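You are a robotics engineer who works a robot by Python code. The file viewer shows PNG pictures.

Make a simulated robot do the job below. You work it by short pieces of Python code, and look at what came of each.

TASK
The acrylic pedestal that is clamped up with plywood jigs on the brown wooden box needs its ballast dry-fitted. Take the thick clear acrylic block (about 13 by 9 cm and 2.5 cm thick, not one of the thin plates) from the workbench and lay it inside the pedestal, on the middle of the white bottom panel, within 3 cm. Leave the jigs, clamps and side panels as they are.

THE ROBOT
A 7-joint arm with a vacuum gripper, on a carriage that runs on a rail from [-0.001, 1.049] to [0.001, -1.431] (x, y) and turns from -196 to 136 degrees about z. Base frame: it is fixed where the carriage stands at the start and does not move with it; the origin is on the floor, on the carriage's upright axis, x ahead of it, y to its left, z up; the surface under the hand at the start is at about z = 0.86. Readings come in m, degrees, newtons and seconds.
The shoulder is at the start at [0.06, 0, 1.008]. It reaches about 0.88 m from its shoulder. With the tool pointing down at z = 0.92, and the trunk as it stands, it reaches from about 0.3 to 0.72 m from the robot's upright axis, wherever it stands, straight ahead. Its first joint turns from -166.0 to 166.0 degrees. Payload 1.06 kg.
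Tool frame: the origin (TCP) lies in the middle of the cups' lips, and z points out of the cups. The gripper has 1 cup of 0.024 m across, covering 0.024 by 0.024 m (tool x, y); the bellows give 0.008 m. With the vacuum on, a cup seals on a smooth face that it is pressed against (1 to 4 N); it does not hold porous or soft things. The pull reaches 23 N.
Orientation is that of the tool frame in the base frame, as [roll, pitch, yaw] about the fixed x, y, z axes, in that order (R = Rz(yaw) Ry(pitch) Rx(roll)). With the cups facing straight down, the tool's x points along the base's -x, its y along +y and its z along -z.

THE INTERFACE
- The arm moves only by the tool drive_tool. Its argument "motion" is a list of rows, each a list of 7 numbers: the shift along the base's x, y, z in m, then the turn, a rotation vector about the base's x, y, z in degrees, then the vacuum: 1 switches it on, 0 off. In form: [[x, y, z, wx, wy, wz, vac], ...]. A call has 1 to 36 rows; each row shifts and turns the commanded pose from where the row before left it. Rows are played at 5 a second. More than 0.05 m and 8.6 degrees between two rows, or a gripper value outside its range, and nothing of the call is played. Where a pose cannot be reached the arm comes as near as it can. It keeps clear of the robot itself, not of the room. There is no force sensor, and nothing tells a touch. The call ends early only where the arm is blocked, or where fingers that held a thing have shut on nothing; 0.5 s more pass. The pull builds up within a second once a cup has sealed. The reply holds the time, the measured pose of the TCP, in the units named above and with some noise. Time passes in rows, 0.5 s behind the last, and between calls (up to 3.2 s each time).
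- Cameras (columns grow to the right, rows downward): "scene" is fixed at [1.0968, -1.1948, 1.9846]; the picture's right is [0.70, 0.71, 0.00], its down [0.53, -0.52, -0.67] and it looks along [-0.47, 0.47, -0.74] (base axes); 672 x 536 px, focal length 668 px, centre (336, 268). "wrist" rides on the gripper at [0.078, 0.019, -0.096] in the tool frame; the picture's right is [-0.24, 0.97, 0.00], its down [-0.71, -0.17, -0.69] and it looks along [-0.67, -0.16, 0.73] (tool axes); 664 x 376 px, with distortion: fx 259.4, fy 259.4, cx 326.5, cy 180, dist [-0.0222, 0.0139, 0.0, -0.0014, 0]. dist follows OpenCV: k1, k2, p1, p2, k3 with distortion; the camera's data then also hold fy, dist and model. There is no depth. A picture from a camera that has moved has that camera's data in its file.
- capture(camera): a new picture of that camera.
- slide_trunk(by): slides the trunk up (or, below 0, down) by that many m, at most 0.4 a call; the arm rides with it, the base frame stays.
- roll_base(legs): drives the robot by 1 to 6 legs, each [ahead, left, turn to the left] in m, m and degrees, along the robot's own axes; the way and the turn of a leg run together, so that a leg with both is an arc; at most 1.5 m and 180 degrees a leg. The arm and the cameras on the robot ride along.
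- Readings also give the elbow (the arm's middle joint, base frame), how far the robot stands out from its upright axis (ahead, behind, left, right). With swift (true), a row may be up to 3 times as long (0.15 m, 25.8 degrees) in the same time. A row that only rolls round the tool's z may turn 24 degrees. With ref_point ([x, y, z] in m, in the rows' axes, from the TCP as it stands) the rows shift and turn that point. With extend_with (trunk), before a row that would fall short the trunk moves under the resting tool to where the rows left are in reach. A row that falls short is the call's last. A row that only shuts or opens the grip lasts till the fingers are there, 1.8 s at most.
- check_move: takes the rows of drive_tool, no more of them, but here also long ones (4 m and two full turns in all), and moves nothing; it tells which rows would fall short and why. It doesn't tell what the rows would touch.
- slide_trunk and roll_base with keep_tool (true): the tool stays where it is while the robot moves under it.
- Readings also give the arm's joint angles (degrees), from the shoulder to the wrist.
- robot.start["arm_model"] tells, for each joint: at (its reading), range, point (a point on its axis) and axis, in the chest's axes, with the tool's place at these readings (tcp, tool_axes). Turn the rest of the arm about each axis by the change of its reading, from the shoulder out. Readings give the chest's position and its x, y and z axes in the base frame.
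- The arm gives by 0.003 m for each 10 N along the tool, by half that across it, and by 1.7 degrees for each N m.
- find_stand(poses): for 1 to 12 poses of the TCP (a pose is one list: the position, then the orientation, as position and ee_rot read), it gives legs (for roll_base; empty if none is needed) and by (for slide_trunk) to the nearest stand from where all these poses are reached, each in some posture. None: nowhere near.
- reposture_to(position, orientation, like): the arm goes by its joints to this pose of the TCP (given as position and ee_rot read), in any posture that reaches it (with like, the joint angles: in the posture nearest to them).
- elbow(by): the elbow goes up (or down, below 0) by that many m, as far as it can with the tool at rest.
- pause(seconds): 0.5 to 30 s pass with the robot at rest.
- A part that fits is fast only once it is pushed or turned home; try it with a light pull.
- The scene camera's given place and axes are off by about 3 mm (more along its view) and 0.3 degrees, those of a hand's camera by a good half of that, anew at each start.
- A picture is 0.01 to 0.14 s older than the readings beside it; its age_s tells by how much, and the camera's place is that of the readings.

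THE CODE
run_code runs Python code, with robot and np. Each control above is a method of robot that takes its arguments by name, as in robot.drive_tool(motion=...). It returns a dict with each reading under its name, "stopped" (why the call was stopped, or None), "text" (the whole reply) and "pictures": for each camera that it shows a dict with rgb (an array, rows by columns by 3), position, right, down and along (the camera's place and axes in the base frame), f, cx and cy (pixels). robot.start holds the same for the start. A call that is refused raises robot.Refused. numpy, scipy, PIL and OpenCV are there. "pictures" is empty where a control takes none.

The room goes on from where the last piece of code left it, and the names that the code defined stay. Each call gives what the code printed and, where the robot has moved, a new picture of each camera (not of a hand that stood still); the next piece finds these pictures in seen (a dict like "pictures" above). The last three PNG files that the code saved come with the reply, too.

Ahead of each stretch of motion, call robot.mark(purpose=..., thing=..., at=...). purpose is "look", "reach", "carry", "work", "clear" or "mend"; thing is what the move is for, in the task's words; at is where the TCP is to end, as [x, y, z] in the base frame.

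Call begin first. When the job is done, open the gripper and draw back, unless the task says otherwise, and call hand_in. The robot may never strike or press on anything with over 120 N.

Request:
begin()

```text
The code runs in /workdir/runs/start0.
time_s: 0.0
position: [0.4149, 0.1877, 1.109]
ee_rot: [179.9, 0.0, -179.9]
joint angles: [16.1, 4.2, 46.4, 98.0, -3.1, 79.1, 30.8]
elbow: [0.1128, 0.0127, 1.337]
trunk travel left (down, up): [-0.415, 0.175]
robot x, y, heading: [0.0014, 0.0018, -0.3]
stands out: [0.468, 0.223, 1.26, 1.641]
chest position: [-0.0001, 0.0003, 1.0074]
chest axes: [[1.0, 0.0, 0.0], [0.0, 1.0, 0.0], [0.0, 0.0, 1.0]]
at 0 s; pictures: scene, wrist
```

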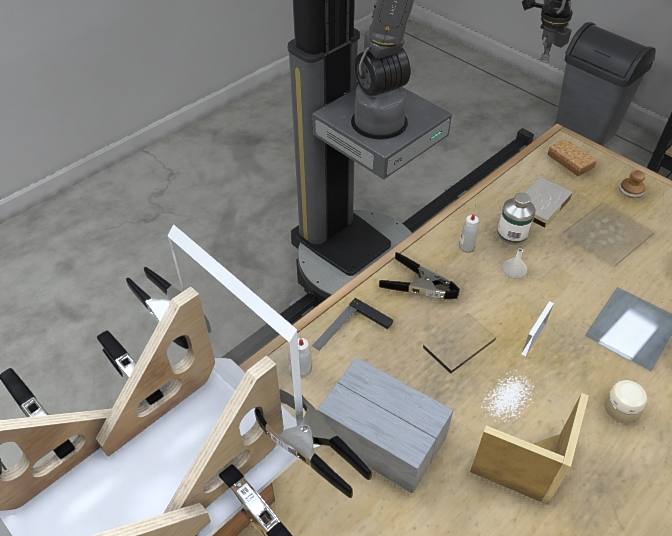

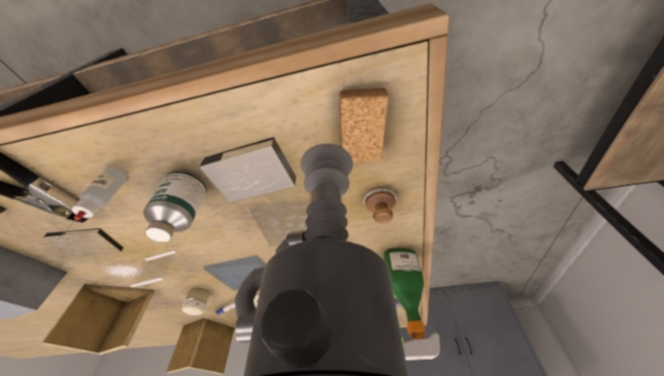

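```python
from PIL import Image
import cv2
s=robot.start
print({k:v for k,v in s.items() if k not in('pictures',)})
for k,p in s['pictures'].items():
    print(k,{a:b for a,b in p.items() if a!='rgb'})
sc=s['pictures']['scene']['rgb']; wr=s['pictures']['wrist']['rgb']
def crop(im,box,z,name):
    Image.fromarray(np.asarray(im)).crop(box).resize((int((box[2]-box[0])*z),int((box[3]-box[1])*z)),Image.BICUBIC).save(name)
crop(sc,(0,200,400,536),3.5,'a.png')
crop(sc,(400,120,672,400),4.5,'b.png')
crop(wr,(0,0,664,376),2.2,'c.png')
```

```text
{'stopped': None, 'text': 'time_s: 0.0\nposition: [0.4149, 0.1877, 1.109]\nee_rot: [179.9, 0.0, -179.9]\njoint angles: [16.1, 4.2, 46.4, 98.0, -3.1, 79.1, 30.8]\nelbow: [0.1128, 0.0127, 1.337]\ntrunk travel left (down, up): [-0.415, 0.175]\nrobot x, y, heading: [0.0014, 0.0018, -0.3]\nstands out: [0.468, 0.223, 1.26, 1.641]\nchest position: [-0.0001, 0.0003, 1.0074]\nchest axes: [[1.0, 0.0, 0.0], [0.0, 1.0, 0.0], [0.0, 0.0, 1.0]]', 'time_s': 0.0, 'position': [0.4149, 0.1877, 1.109], 'ee_rot': [179.9, 0.0, -179.9], 'joint angles': [16.1, 4.2, 46.4, 98.0, -3.1, 79.1, 30.8], 'elbow': [0.1128, 0.0127, 1.337], 'trunk travel left (down, up)': [-0.415, 0.175], 'robot x, y, heading': [0.0014, 0.0018, -0.3], 'stands out': [0.468, 0.223, 1.26, 1.641], 'chest position': [-0.0001, 0.0003, 1.0074], 'chest axes': [[1.0, 0.0, 0.0], [0.0, 1.0, 0.0], [0.0, 0.0, 1.0]], 'arm_model': {'at': [16.13, 4.25, 46.43, 97.95, -3.13, 79.12, 30.82], 'range': [[-164.0, 164.0], [-84.0, 118.0], [-147.0, 147.0], [2.0, 147.0], [-164.0, 164.0], [-115.0, 115.0], [-172.0, 172.0]], 'point': [[0.06, 0.0, -0.1637], [0.06, 0.0, 0.0], [0.0671, -0.002, 0.0991], [0.1154, 0.0119, 0.3286], [0.2163, 0.0697, 0.3439], [0.4157, 0.1886, 0.2993], [0.4157, 0.1886, 0.2293]], 'axis': [[0.0,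 0.0, -1.0], [0.2778, 0.9606, 0.0], [0.0711, -0.0206, 0.9973], [-0.5027, 0.8628, 0.0536], [0.8434, 0.5031, -0.1885], [-0.5123, 0.8588, -0.0001], [0.0003, 0.0001, -1.0]], 'slides': [False, False, False, False, False, False, False], 'tcp': [0.4157, 0.1886, 0.1013], 'tool_axes': [[-1.0, 0.0001, -0.0003], [0.0001, 1.0, 0.0001], [0.0003, 0.0001, -1.0]]}}
scene {'position': array([ 1.0968, -1.1948,  1.9846]), 'right': array([0.7036, 0.7106, 0.    ]), 'down': array([ 0.5292, -0.524 , -0.6673]), 'along': array([-0.4742,  0.4695, -0.7448]), 'f': 668.1, 'cx': 336.0, 'cy': 268.0, 'age_s': 0.077}
wrist {'position': array([0.3379, 0.2075, 1.2055]), 'right': array([ 2.347e-01,  9.721e-01, -1.000e-04]), 'down': array([ 0.7079, -0.1709,  0.6853]), 'along': array([ 0.6662, -0.1609, -0.7283]), 'f': 259.4, 'cx': 326.5, 'cy': 180.0, 'fy': 259.4, 'dist': array([-0.0222,  0.0139,  0.    , -0.0014,  0.    ]), 'model': 'radial', 'age_s': 0.04}
at 0 s; pictures: a.png, b.png, c.png
```

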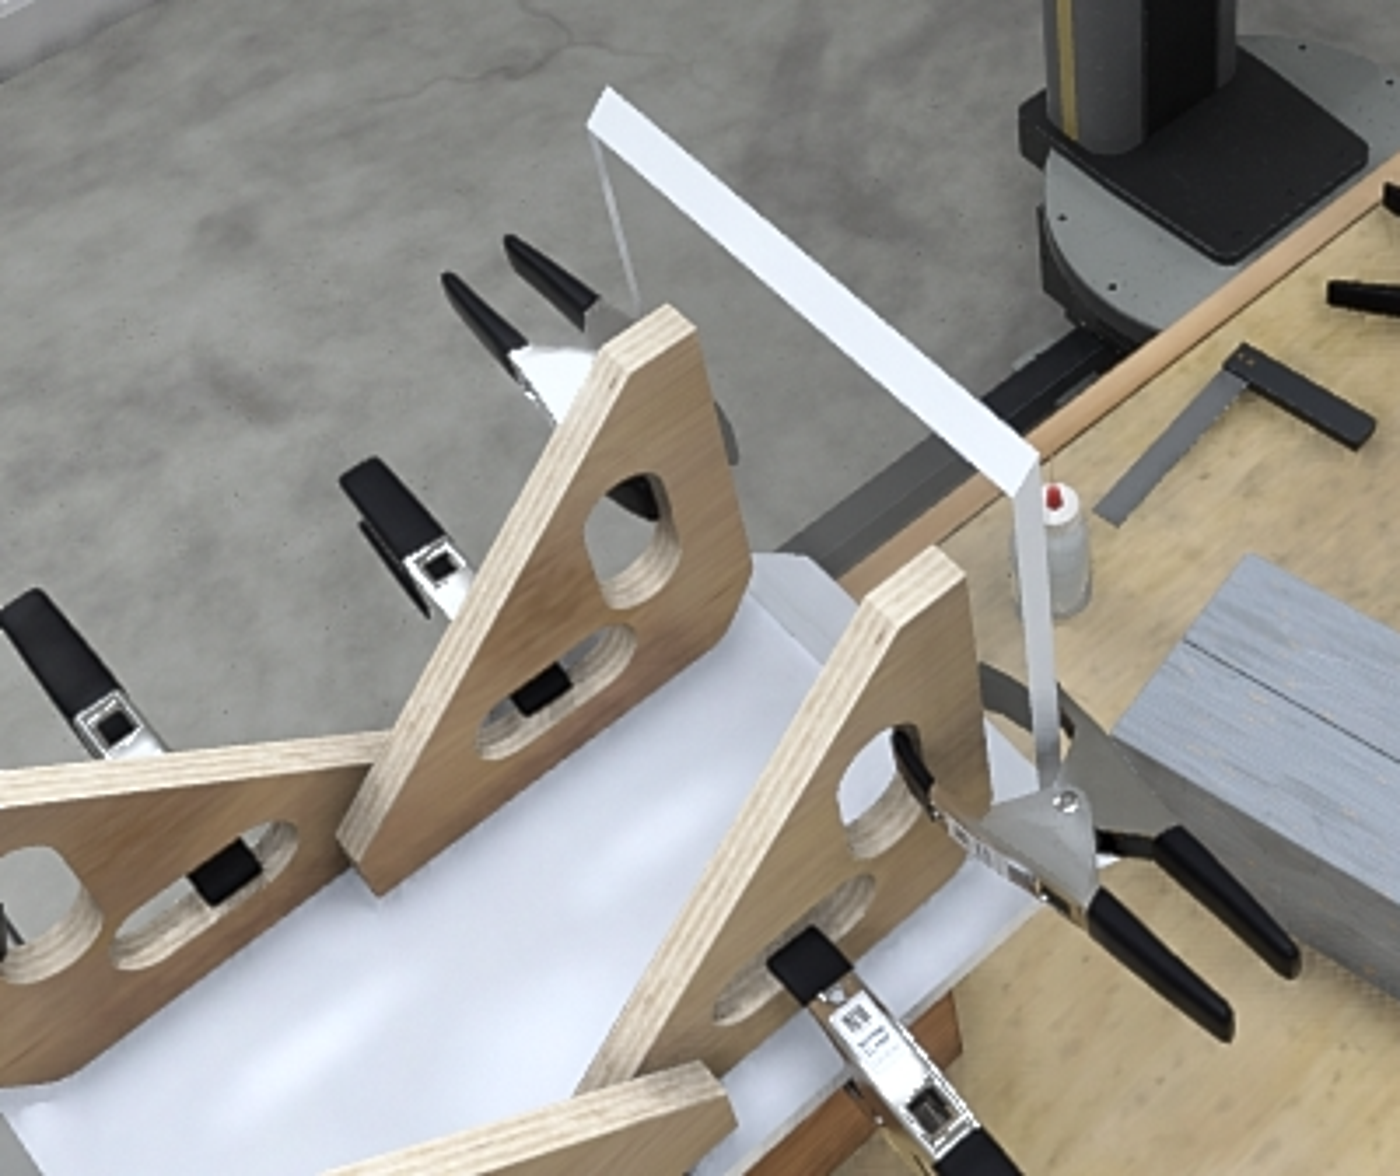

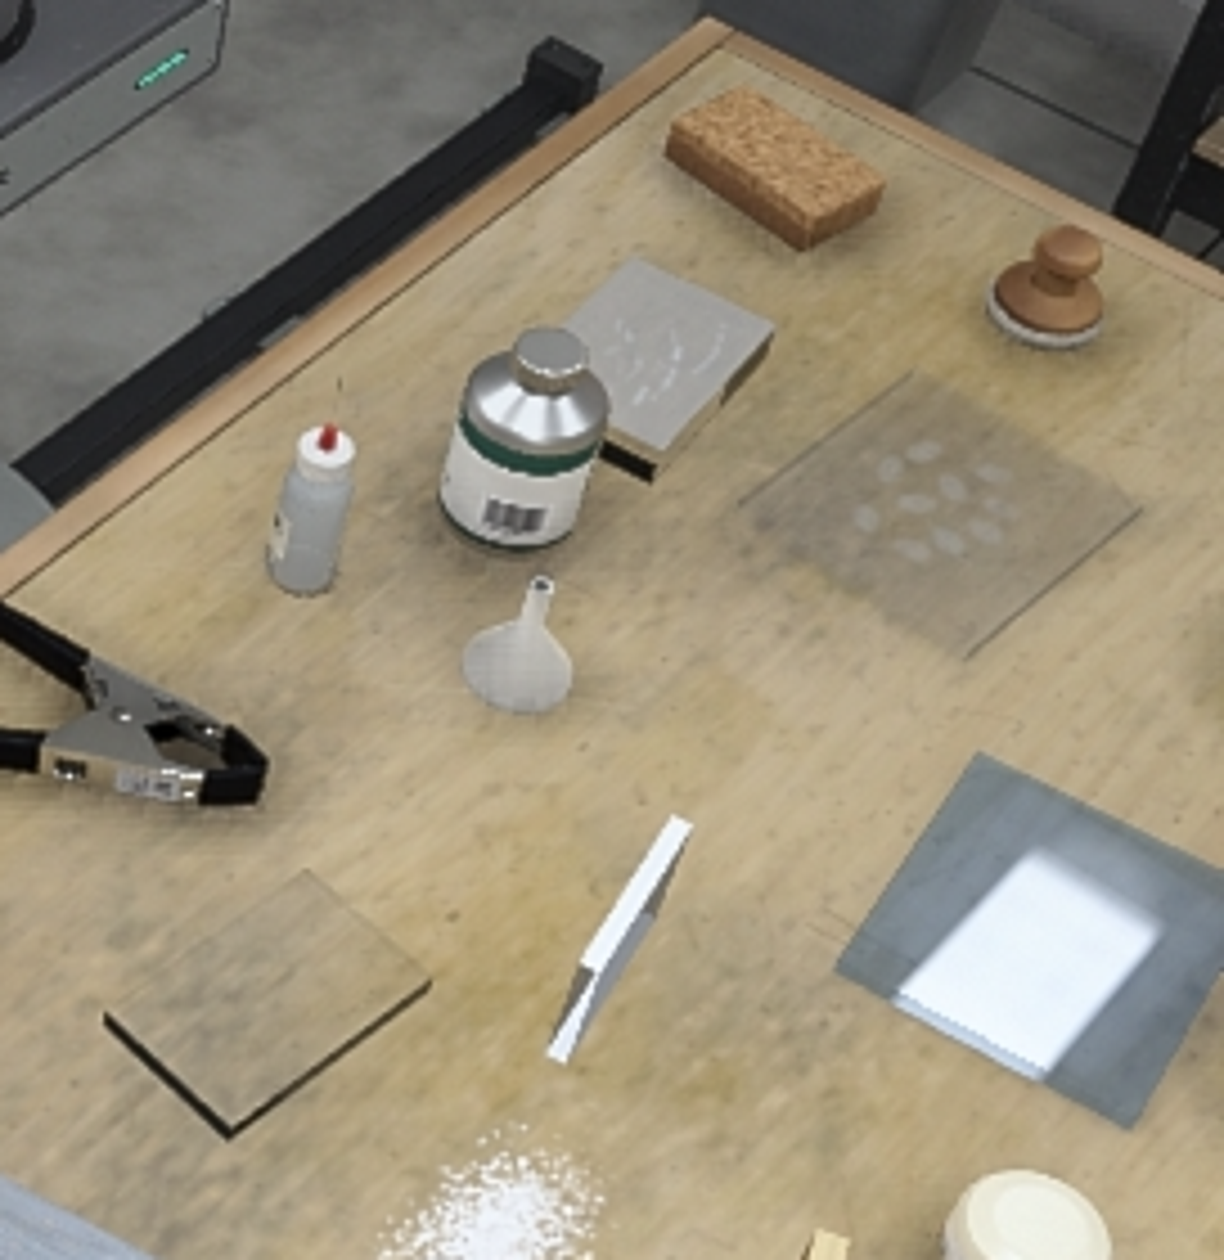

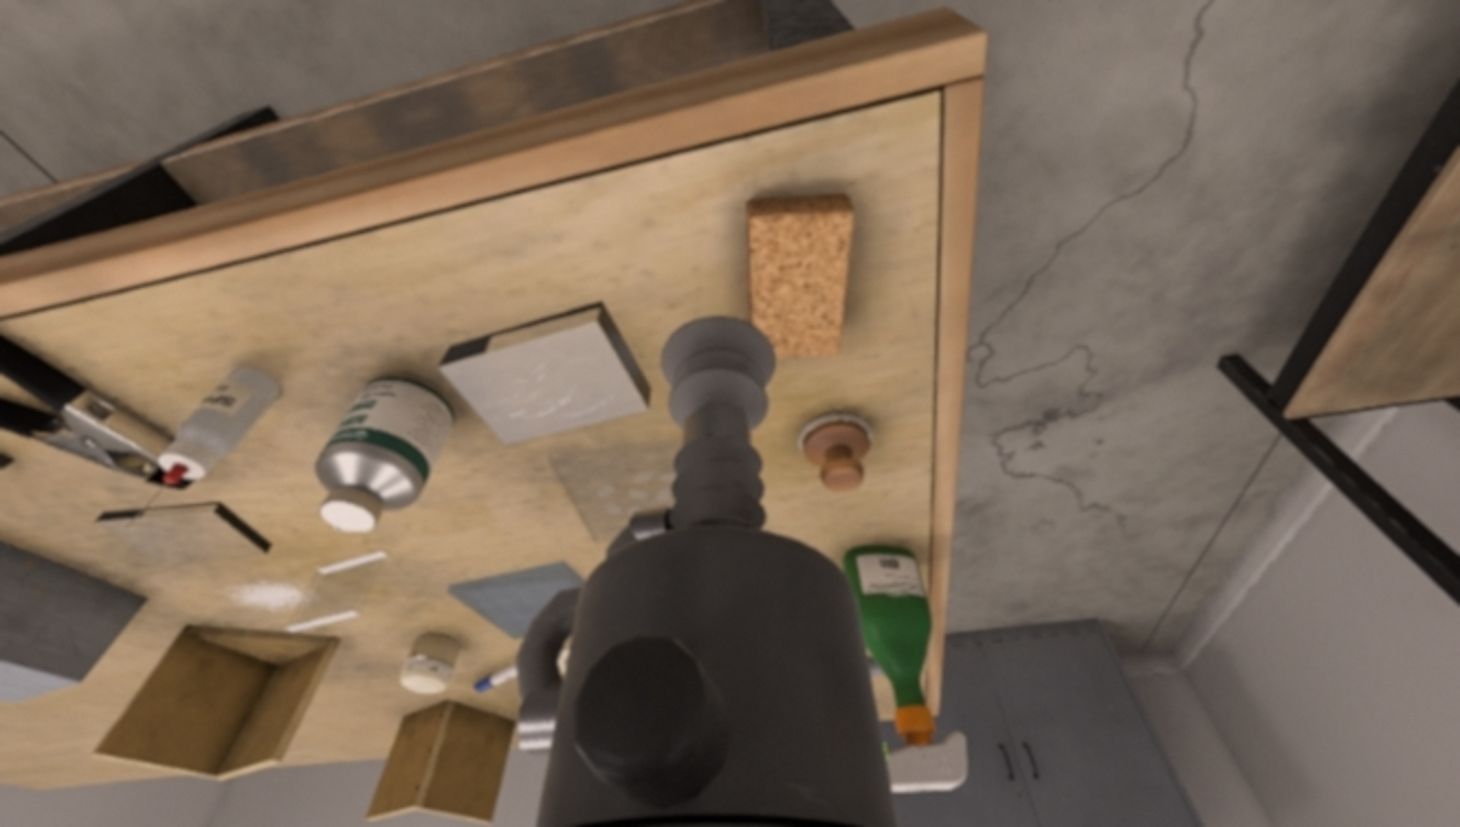

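```python
def cap(cam,n=5):
    ps=[robot.capture(camera=cam)['pictures'][cam] for i in range(n)]
    p=dict(ps[-1]); p['rgb']=np.mean([q['rgb'].astype(float) for q in ps],0).round().astype(np.uint8)
    for k in('position','right','down','along'): p[k]=np.mean([q[k] for q in ps],0)
    return p
S0=cap('scene'); W0=cap('wrist')
def ray(p,u,v):
    if 'dist' in p and p['dist'] is not None:
        K=np.array([[p['f'],0,p['cx']],[0,p.get('fy',p['f']),p['cy']],[0,0,1]])
        x,y=cv2.undistortPoints(np.array([[[u,v]]],float),K,np.array(p['dist'],float))[0,0]
    else: x,y=(u-p['cx'])/p['f'],(v-p['cy'])/p['f']
    d=np.array(p['along'])+x*np.array(p['right'])+y*np.array(p['down'])
    return np.array(p['position']),d/np.linalg.norm(d)
def onz(p,u,v,z):
    o,d=ray(p,u,v); return o+d*(z-o[2])/d[2]
def proj(p,X):
    X=np.atleast_2d(X)-np.array(p['position'])
    c=np.stack([X@p['right'],X@p['down'],X@p['along']],1)
    K=np.array([[p['f'],0,p['cx']],[0,p.get('fy',p['f']),p['cy']],[0,0,1]])
    return cv2.projectPoints(c,np.zeros(3),np.zeros(3),K,np.array(p.get('dist',np.zeros(5)),float))[0][:,0]
def tri(*obs):
    A=np.zeros((3,3));b=np.zeros(3);rs=[]
    for p,u,v in obs:
        o,d=ray(p,u,v);M=np.eye(3)-np.outer(d,d);A+=M;b+=M@o;rs.append((o,M))
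    X=np.linalg.solve(A,b)
    return X.round(4),[round(float(np.linalg.norm(M@(X-o))),4) for o,M in rs]
crop(S0['rgb'],(500,165,590,245),14,'a.png')
crop(W0['rgb'],(190,125,310,215),11,'b.png')
print(W0['position'],W0['along'])
```

```text
[0.3379 0.2075 1.2055] [ 0.6662 -0.1609 -0.7283]
at 0 s; pictures: a.png, b.png
```

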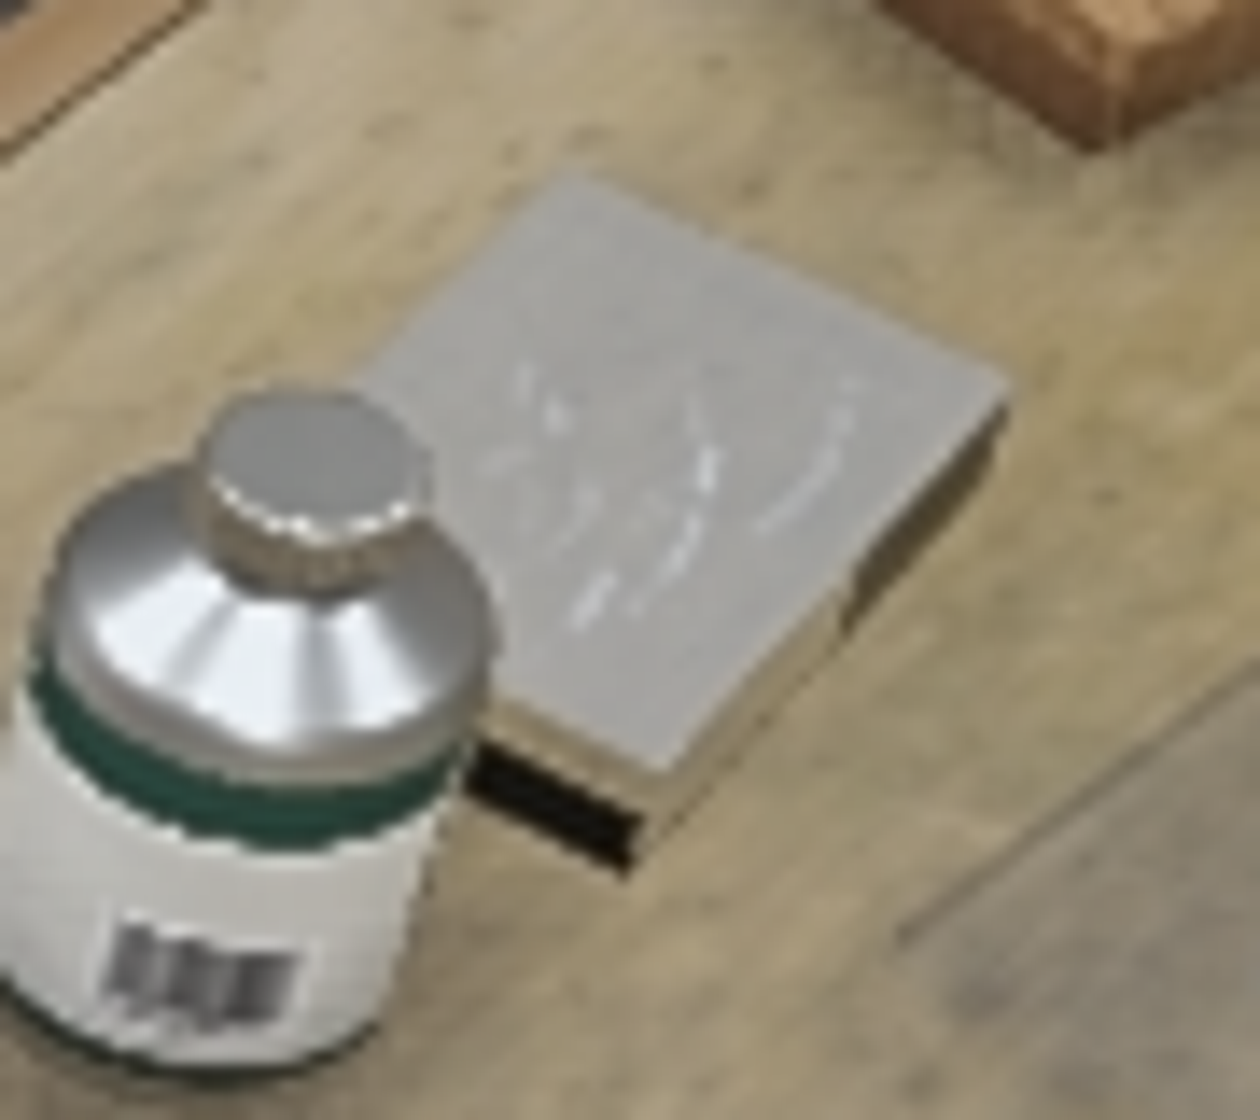

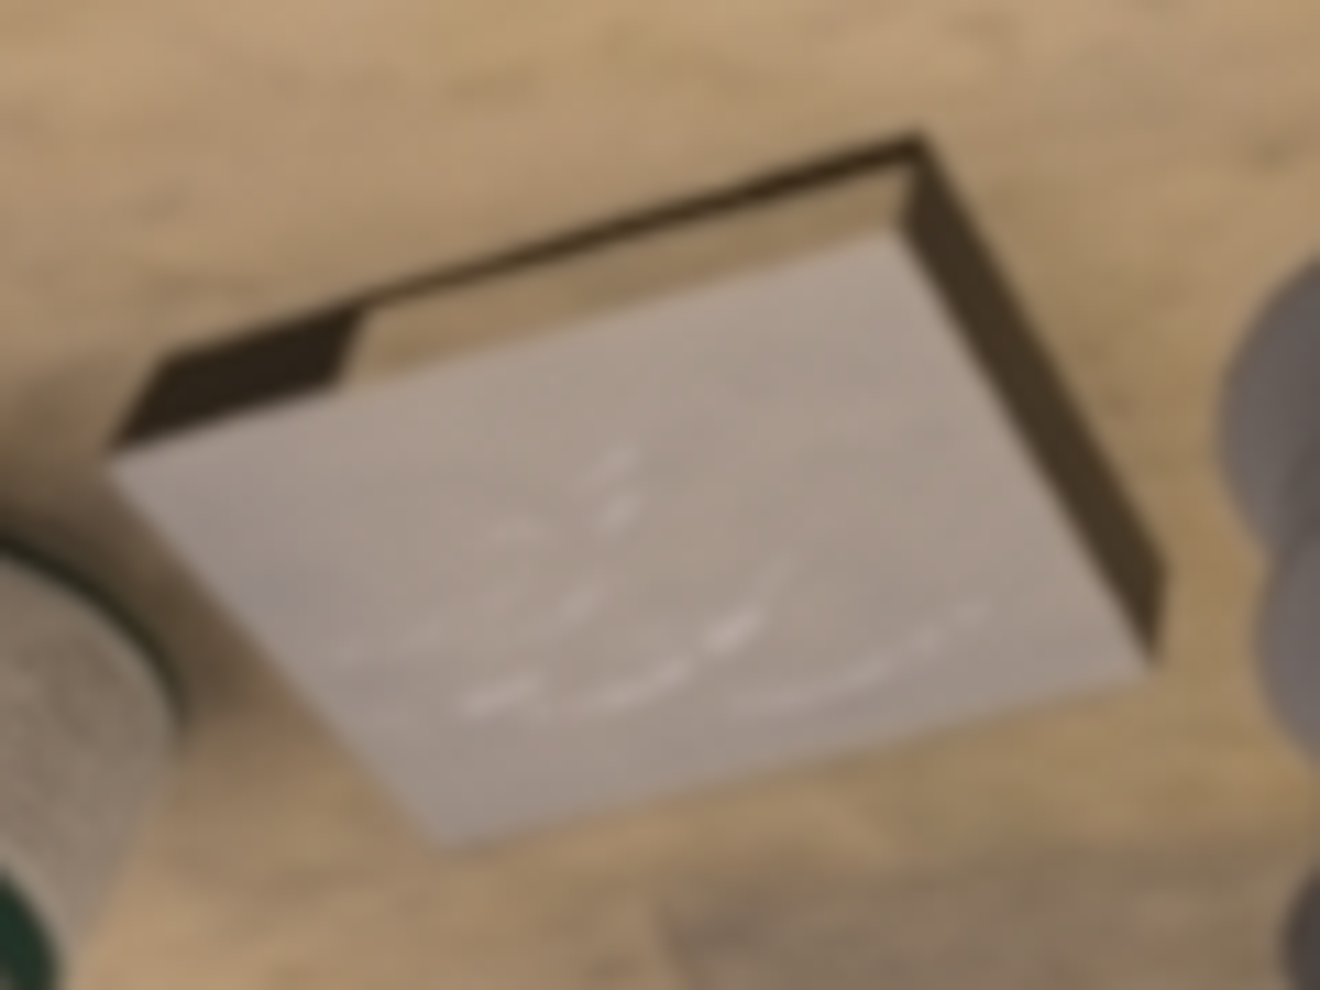

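```python
a=lambda X,Y:(S0,500+X/14,165+Y/14)
b=lambda X,Y:(W0,190+X/11,125+Y/11)
for A,B in [((570,165),(893,232)),((1015,380),(1152,675)),((665,775),(445,858)),((712,465),(735,630)),((592,605),(500,697))]:
    print(tri(a(*A),b(*B)))
for z in(0.88,0.885,0.89):
    C=np.array([onz(*b(*B),z) for B in [(893,232),(1152,675),(445,858),(105,460)]])
    print(z,C.round(4),C.mean(0),np.linalg.norm(C-np.roll(C,1,0),axis=1))
print('bottom',[onz(*b(*B),0.86).round(4) for B in [(922,128),(1170,570),(163,355)]])
print('can top',tri(a(315,455),(W0,349/2.2,515/2.2)))
print('table corner',tri((S0,400+728/4.5,120+47/4.5),(W0,942/2.2,87/2.2)))
crop(S0['rgb'],(140,210,400,450),5.5,'a.png')
crop(S0['rgb'],(0,340,200,536),7,'b.png')
crop(S0['rgb'],(160,340,380,536),7,'c.png')
```

```text
(array([0.5416, 0.0747, 0.8897]), [0.0016, 0.0016])
(array([0.6295, 0.0817, 0.8896]), [0.0009, 0.0009])
(array([ 0.6423, -0.0461,  0.8898]), [0.0006, 0.0006])
(array([0.6047, 0.0235, 0.8909]), [0.0014, 0.0014])
(array([ 0.61  , -0.0194,  0.8897]), [0.0007, 0.0007])
0.88 [[ 0.5462  0.0698  0.88  ]
 [ 0.6375  0.0775  0.88  ]
 [ 0.6511 -0.0542  0.88  ]
 [ 0.5575 -0.0608  0.88  ]] [0.59807621 0.00808816 0.88      ] [0.13115861 0.09156225 0.13236658 0.09376111]
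0.885 [[ 0.543   0.072   0.885 ]
 [ 0.6329  0.0795  0.885 ]
 [ 0.6462 -0.0501  0.885 ]
 [ 0.5542 -0.0567  0.885 ]] [0.59407965 0.01115132 0.885     ] [0.12914388 0.09015576 0.1303333  0.09232085]
0.89 [[ 0.5398  0.0741  0.89  ]
 [ 0.6283  0.0815  0.89  ]
 [ 0.6414 -0.0461  0.89  ]
 [ 0.5508 -0.0526  0.89  ]] [0.59008309 0.01421448 0.89      ] [0.12712916 0.08874928 0.12830002 0.09088058]
bottom [array([0.5429, 0.0723, 0.86  ]), array([0.6335, 0.0801, 0.86  ]), array([ 0.5542, -0.0567,  0.86  ])]
can top (array([ 0.5976, -0.1156,  0.9773]), [0.0012, 0.0012])
table corner (array([0.4572, 0.3091, 0.8634]), [0.0045, 0.0045])
at 0 s; pictures: a.png, b.png, c.png
```

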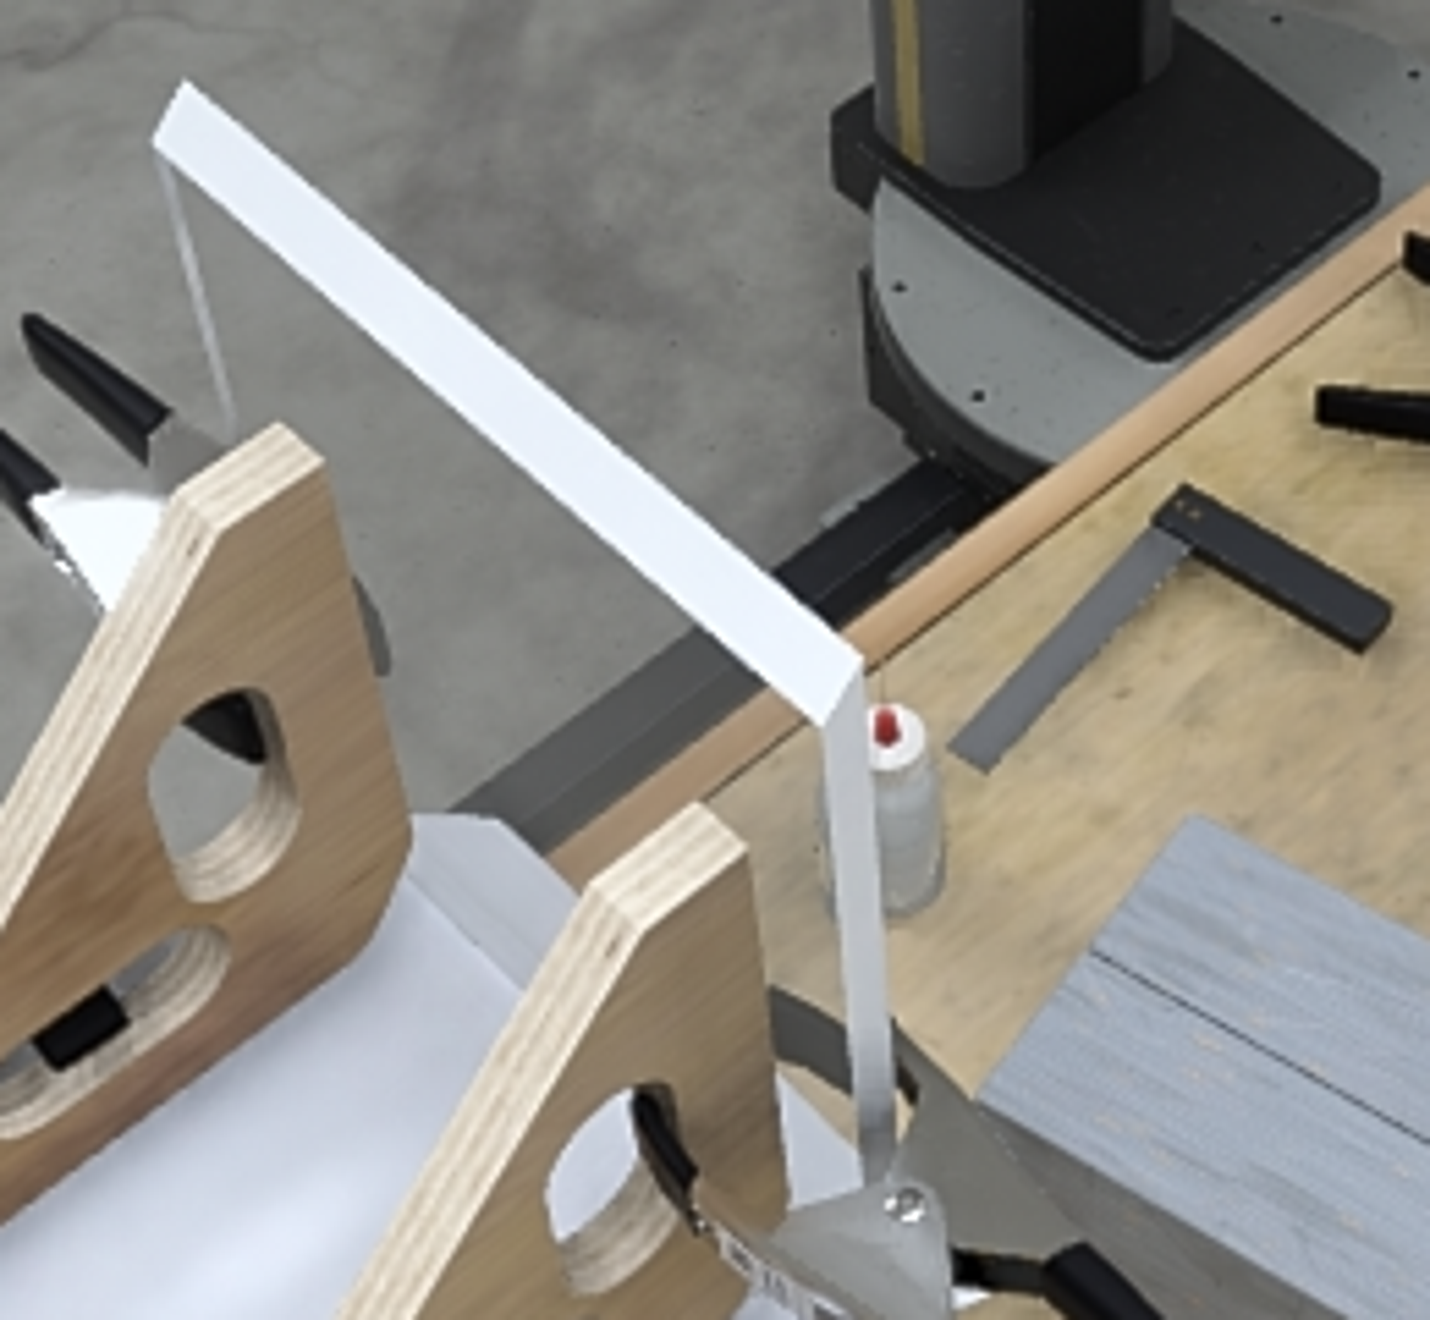

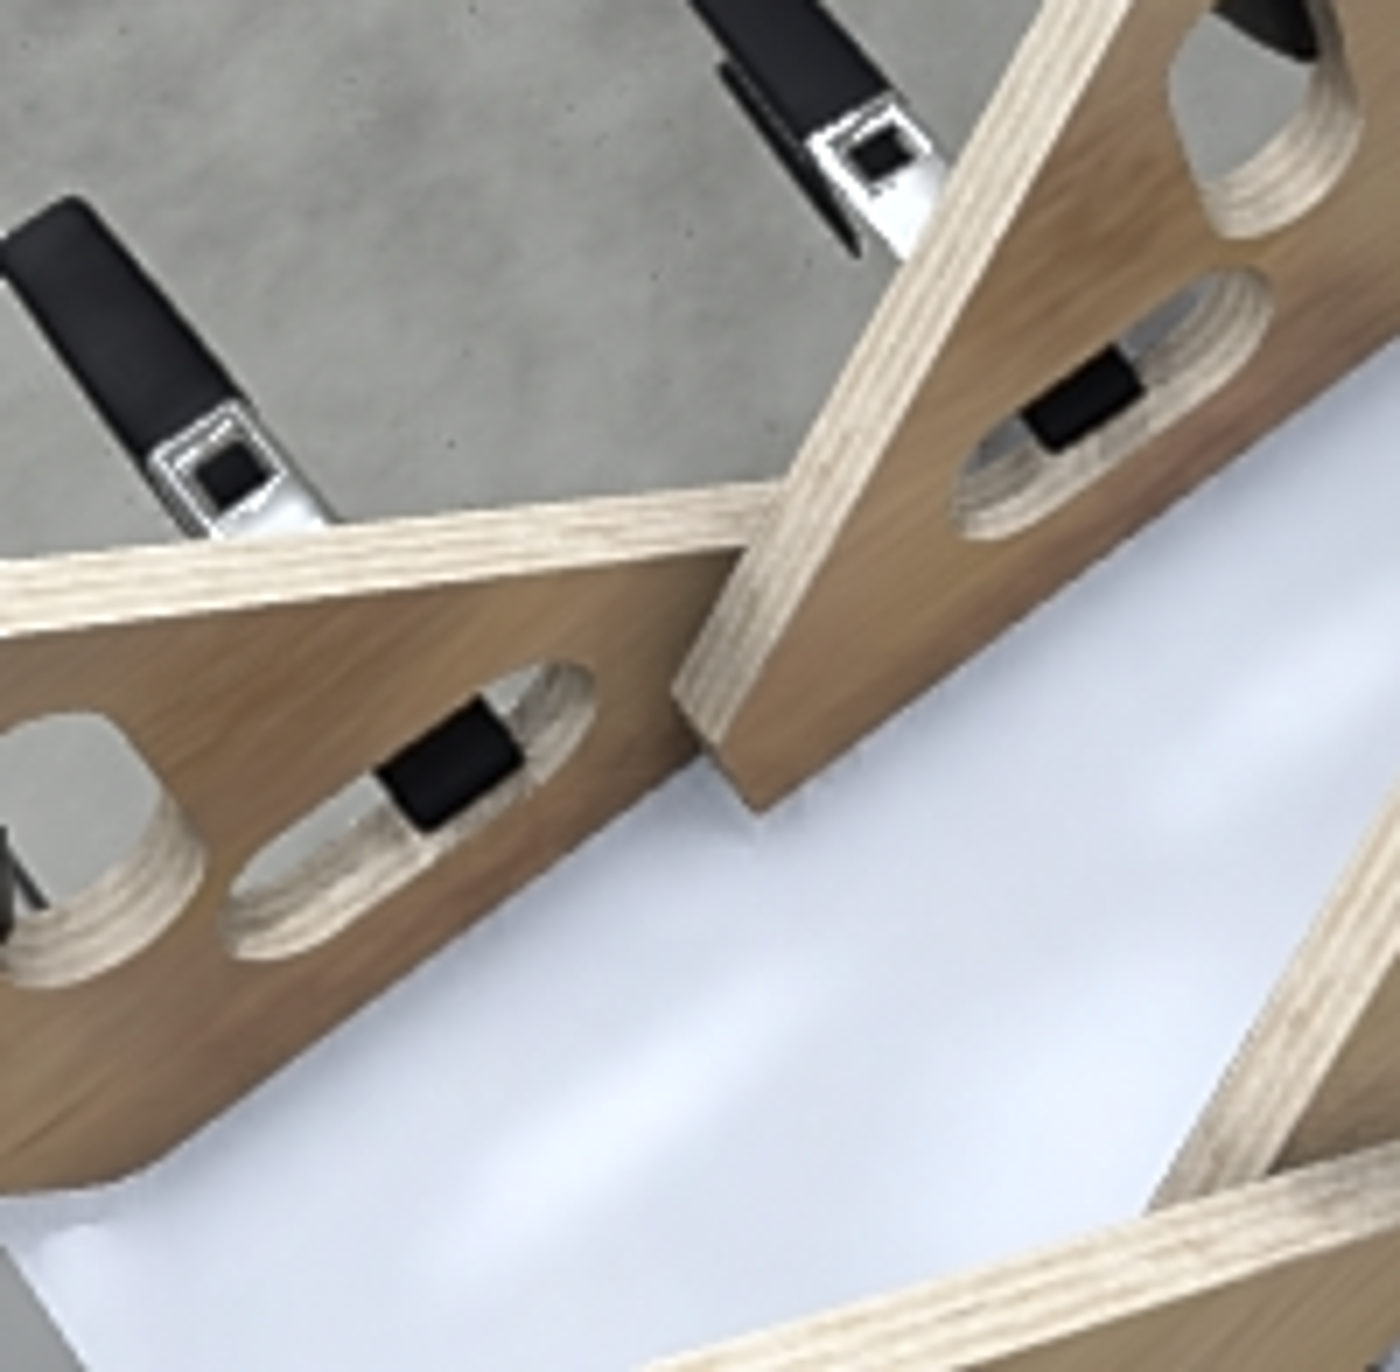

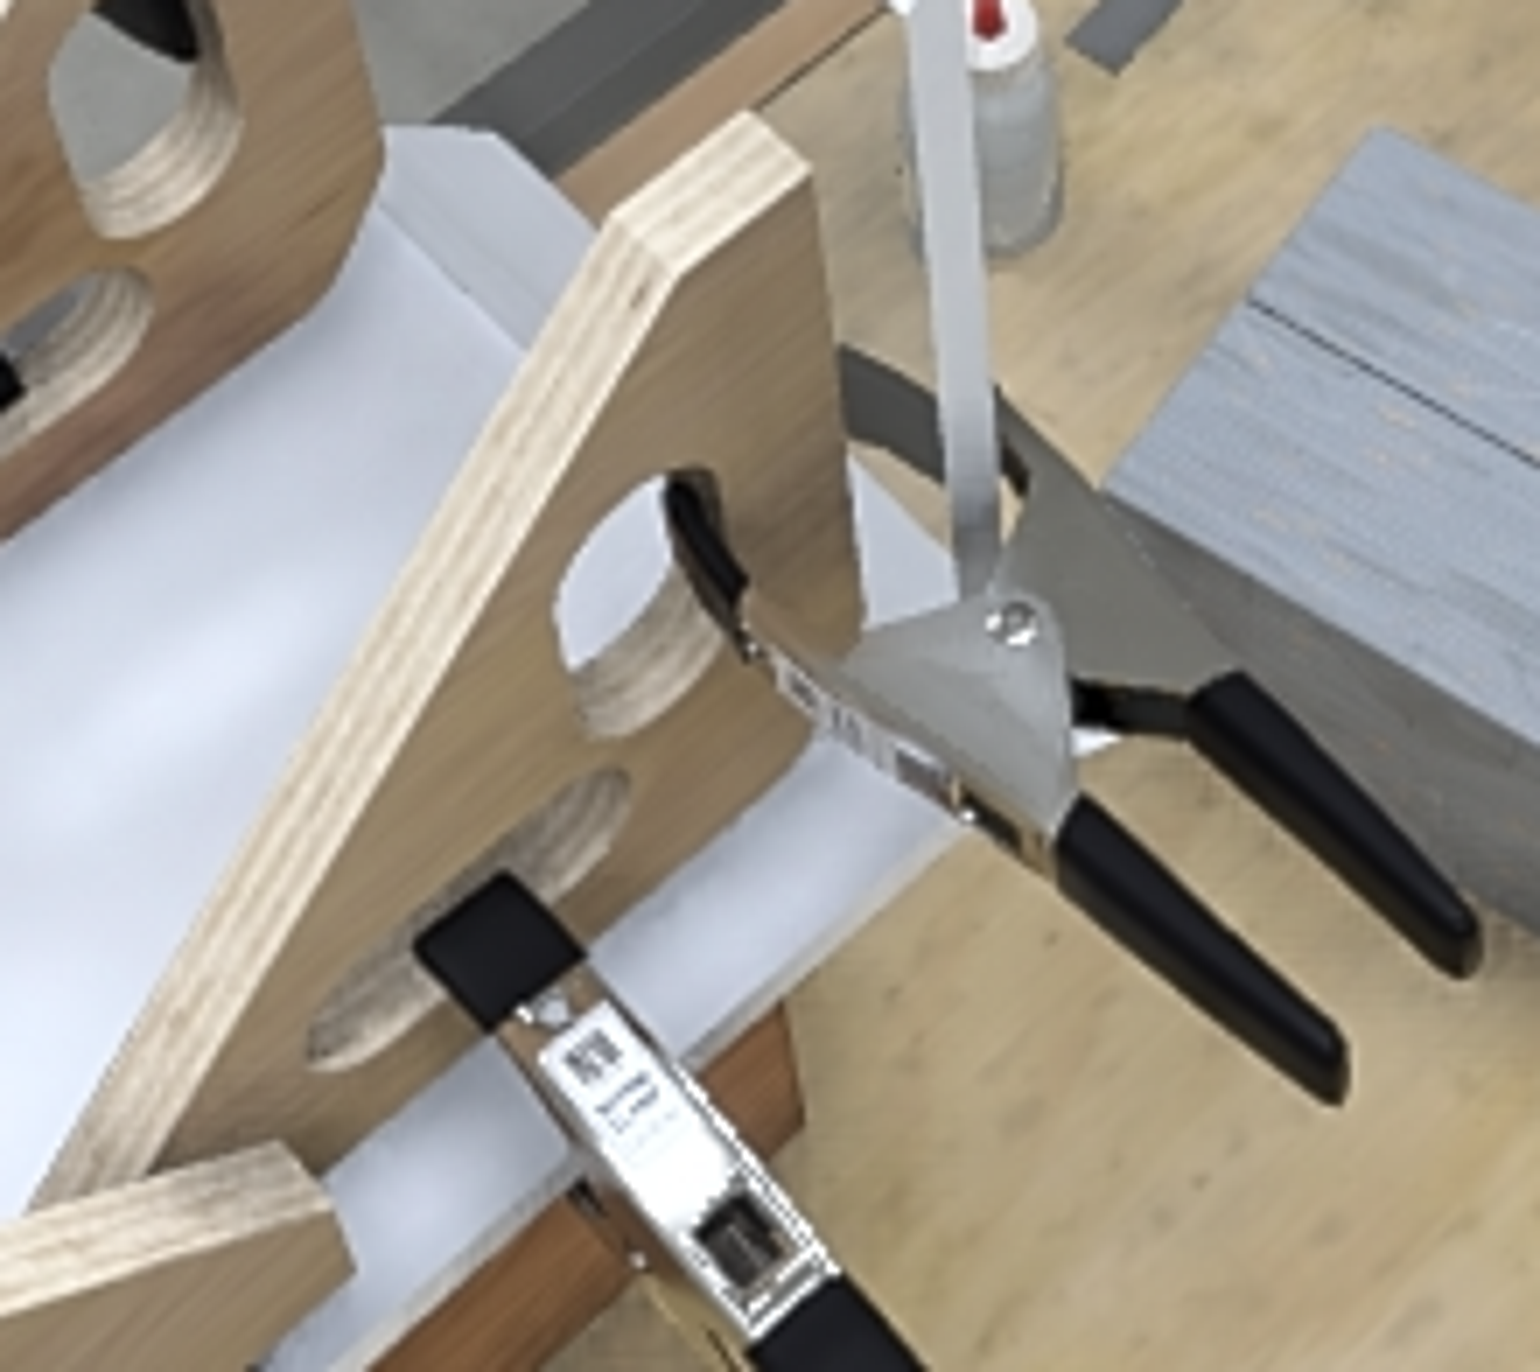

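```python
pa=lambda X,Y:(S0,140+X/5.5,210+Y/5.5)
pb=lambda X,Y:(S0,0+X/7,340+Y/7)
pc=lambda X,Y:(S0,160+X/7,340+Y/7)
print('box foot',onz(*pc(803,1125),0.862), onz(*pc(500,1372),0.862))
def onplane(obs,P,n):
    o,d=ray(*obs); return o+d*((P-o)@n)/(d@n)
for z in(0.95,1.0,1.05,1.1,1.15):
    print('--',z)
    j1=onz(*pb(762,815),z); j2=onz(*pc(305,320),z)
    e=(j2-j1)/np.linalg.norm(j2-j1); n=np.array([e[1],-e[0],0])
    print('jig A foot',j1.round(3),j2.round(3),np.degrees(np.arctan2(e[1],e[0])))
    print('jig B foot',onz(*pb(140,1170),z).round(3),onz(*pb(700,755),z).round(3))
    k1=onz(*pc(325,1178),z);k2=onz(*pc(780,790),z)
    print('jig C foot',k1.round(3),k2.round(3))
    print('panel edge +x',onz(*pc(330,1372),z).round(3),onz(*pc(950,815),z).round(3))
    print('panel edge -y',onz(*pb(0,1240),z).round(3),onz(*pb(88,1372),z).round(3))
    print('panel edge +y',onz(*pc(385,210),z).round(3),onz(*pc(525,350),z).round(3),onz(*pc(495,130),z).round(3),onz(*pc(1120,740),z).round(3))
    t=onplane(pa(325,462),j1,n); print('jigA top',t.round(3),'thick',np.linalg.norm(onz(*pa(280,422),t[2])-t))
    print('side panel top',onplane(pa(152,148),t,e).round(3),onplane(pa(822,727),t,e).round(3))
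```

```text
box foot [ 0.68967143 -0.94001321  0.862     ] [ 0.68428902 -1.03061387  0.862     ]
-- 0.95
jig A foot [ 0.471 -1.106  0.95 ] [ 0.472 -0.911  0.95 ] 89.63742937458557
jig B foot [ 0.447 -1.252  0.95 ] [ 0.447 -1.108  0.95 ]
jig C foot [ 0.655 -1.044  0.95 ] [ 0.656 -0.91   0.95 ]
panel edge +x [ 0.69 -1.07  0.95] [ 0.689 -0.886  0.95 ]
panel edge -y [ 0.44  -1.282  0.95 ] [ 0.481 -1.281  0.95 ]
panel edge +y [ 0.46  -0.876  0.95 ] [ 0.519 -0.877  0.95 ] [ 0.461 -0.84   0.95 ] [ 0.704 -0.844  0.95 ]
jigA top [ 0.473 -0.878  1.18 ] thick 0.021092714150439007
side panel top [ 0.415 -0.878  1.265] [ 0.692 -0.879  1.271]
-- 1.0
jig A foot [ 0.501 -1.11   1.   ] [ 0.503 -0.925  1.   ] 89.63742937458558
jig B foot [ 0.479 -1.249  1.   ] [ 0.479 -1.112  1.   ]
jig C foot [ 0.677 -1.052  1.   ] [ 0.678 -0.924  1.   ]
panel edge +x [ 0.71  -1.076  1.   ] [ 0.709 -0.901  1.   ]
panel edge -y [ 0.472 -1.277  1.   ] [ 0.511 -1.277  1.   ]
panel edge +y [ 0.491 -0.892  1.   ] [ 0.547 -0.892  1.   ] [ 0.492 -0.857  1.   ] [ 0.723 -0.861  1.   ]
jigA top [ 0.503 -0.893  1.219] thick 0.020073348494608914
side panel top [ 0.448 -0.893  1.3  ] [ 0.711 -0.895  1.305]
-- 1.05
jig A foot [ 0.532 -1.115  1.05 ] [ 0.533 -0.939  1.05 ] 89.63742937458555
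jig B foot [ 0.51  -1.246  1.05 ] [ 0.51  -1.117  1.05 ]
jig C foot [ 0.698 -1.059  1.05 ] [ 0.699 -0.938  1.05 ]
panel edge +x [ 0.73  -1.082  1.05 ] [ 0.729 -0.915  1.05 ]
panel edge -y [ 0.504 -1.273  1.05 ] [ 0.541 -1.273  1.05 ]
panel edge +y [ 0.522 -0.907  1.05 ] [ 0.575 -0.908  1.05 ] [ 0.522 -0.874  1.05 ] [ 0.742 -0.878  1.05 ]
jigA top [ 0.533 -0.909  1.258] thick 0.0190539828387786
side panel top [ 0.481 -0.908  1.335] [ 0.731 -0.91   1.34 ]
-- 1.1
jig A foot [ 0.562 -1.119  1.1  ] [ 0.563 -0.952  1.1  ] 89.63742937458555
jig B foot [ 0.541 -1.244  1.1  ] [ 0.542 -1.121  1.1  ]
jig C foot [ 0.719 -1.066  1.1  ] [ 0.72  -0.951  1.1  ]
panel edge +x [ 0.749 -1.088  1.1  ] [ 0.748 -0.93   1.1  ]
panel edge -y [ 0.535 -1.269  1.1  ] [ 0.57  -1.269  1.1  ]
panel edge +y [ 0.553 -0.922  1.1  ] [ 0.603 -0.923  1.1  ] [ 0.553 -0.891  1.1  ] [ 0.761 -0.895  1.1  ]
jigA top [ 0.563 -0.924  1.297] thick 0.0180346171829484
side panel top [ 0.514 -0.924  1.37 ] [ 0.751 -0.925  1.374]
-- 1.15
jig A foot [ 0.592 -1.123  1.15 ] [ 0.593 -0.966  1.15 ] 89.63742937458552
jig B foot [ 0.573 -1.241  1.15 ] [ 0.573 -1.125  1.15 ]
jig C foot [ 0.741 -1.073  1.15 ] [ 0.741 -0.965  1.15 ]
panel edge +x [ 0.769 -1.094  1.15 ] [ 0.768 -0.945  1.15 ]
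panel edge -y [ 0.567 -1.265  1.15 ] [ 0.6   -1.265  1.15 ]
panel edge +y [ 0.583 -0.938  1.15 ] [ 0.631 -0.938  1.15 ] [ 0.584 -0.909  1.15 ] [ 0.78  -0.911  1.15 ]
jigA top [ 0.593 -0.939  1.335] thick 0.017015251527118195
side panel top [ 0.547 -0.939  1.404] [ 0.77  -0.94   1.409]
at 0 s; pictures: none, as the robot has not moved
```

```python
crop(S0['rgb'],(500,0,600,80),13,'a.png')
crop(S0['rgb'],(270,0,600,310),4,'b.png')
print(proj(S0,np.array([W0['position'],s['position'],[0.4149,0.1877,1.2]])))
```

```text
[[529.30614476  10.32595973]
 [542.69872944  61.96586364]
 [551.69749689  26.93640539]]
at 0 s; pictures: a.png, b.png
```

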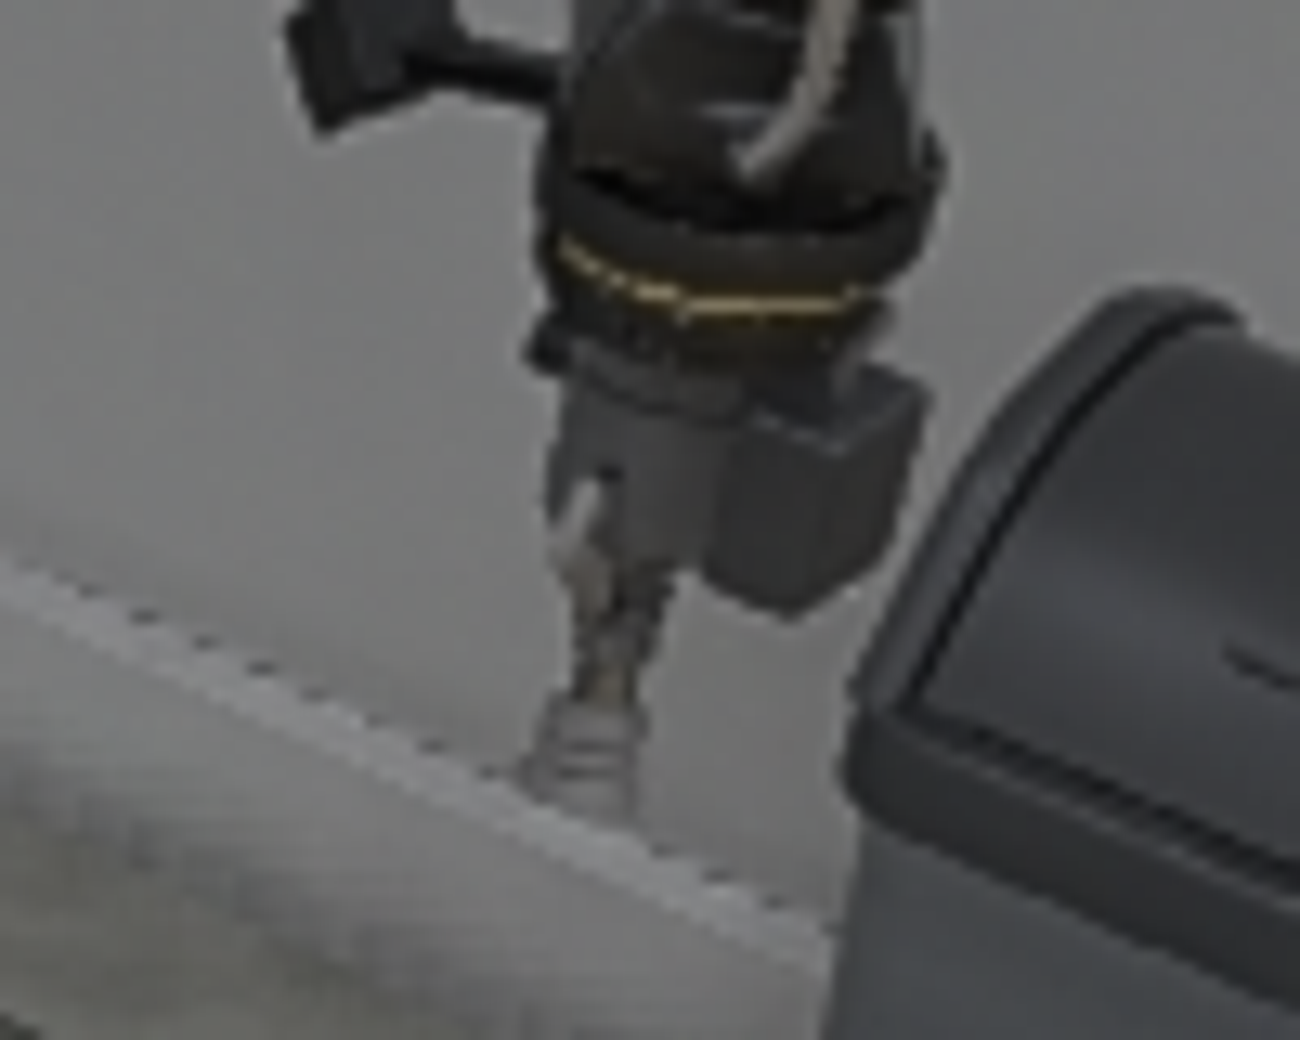

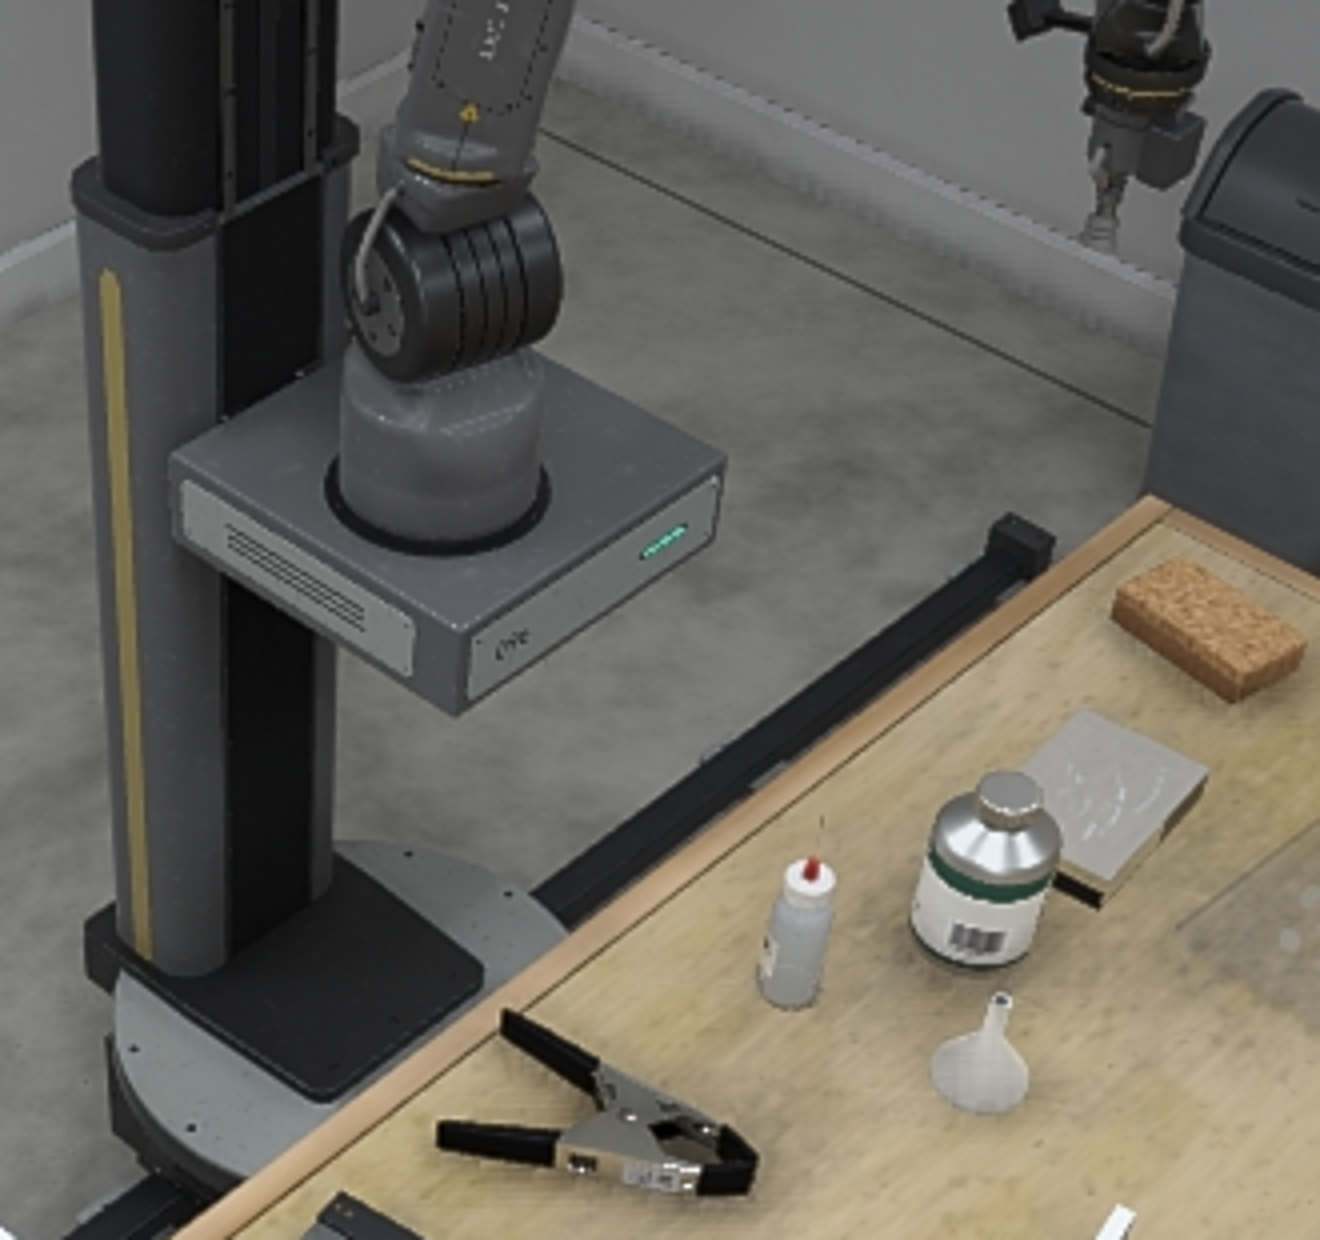

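```python
crop(S0['rgb'],(370,240,470,320),14,'a.png')
crop(S0['rgb'],(245,380,385,510),10,'b.png')
```

```text
at 0 s; pictures: a.png, b.png
```

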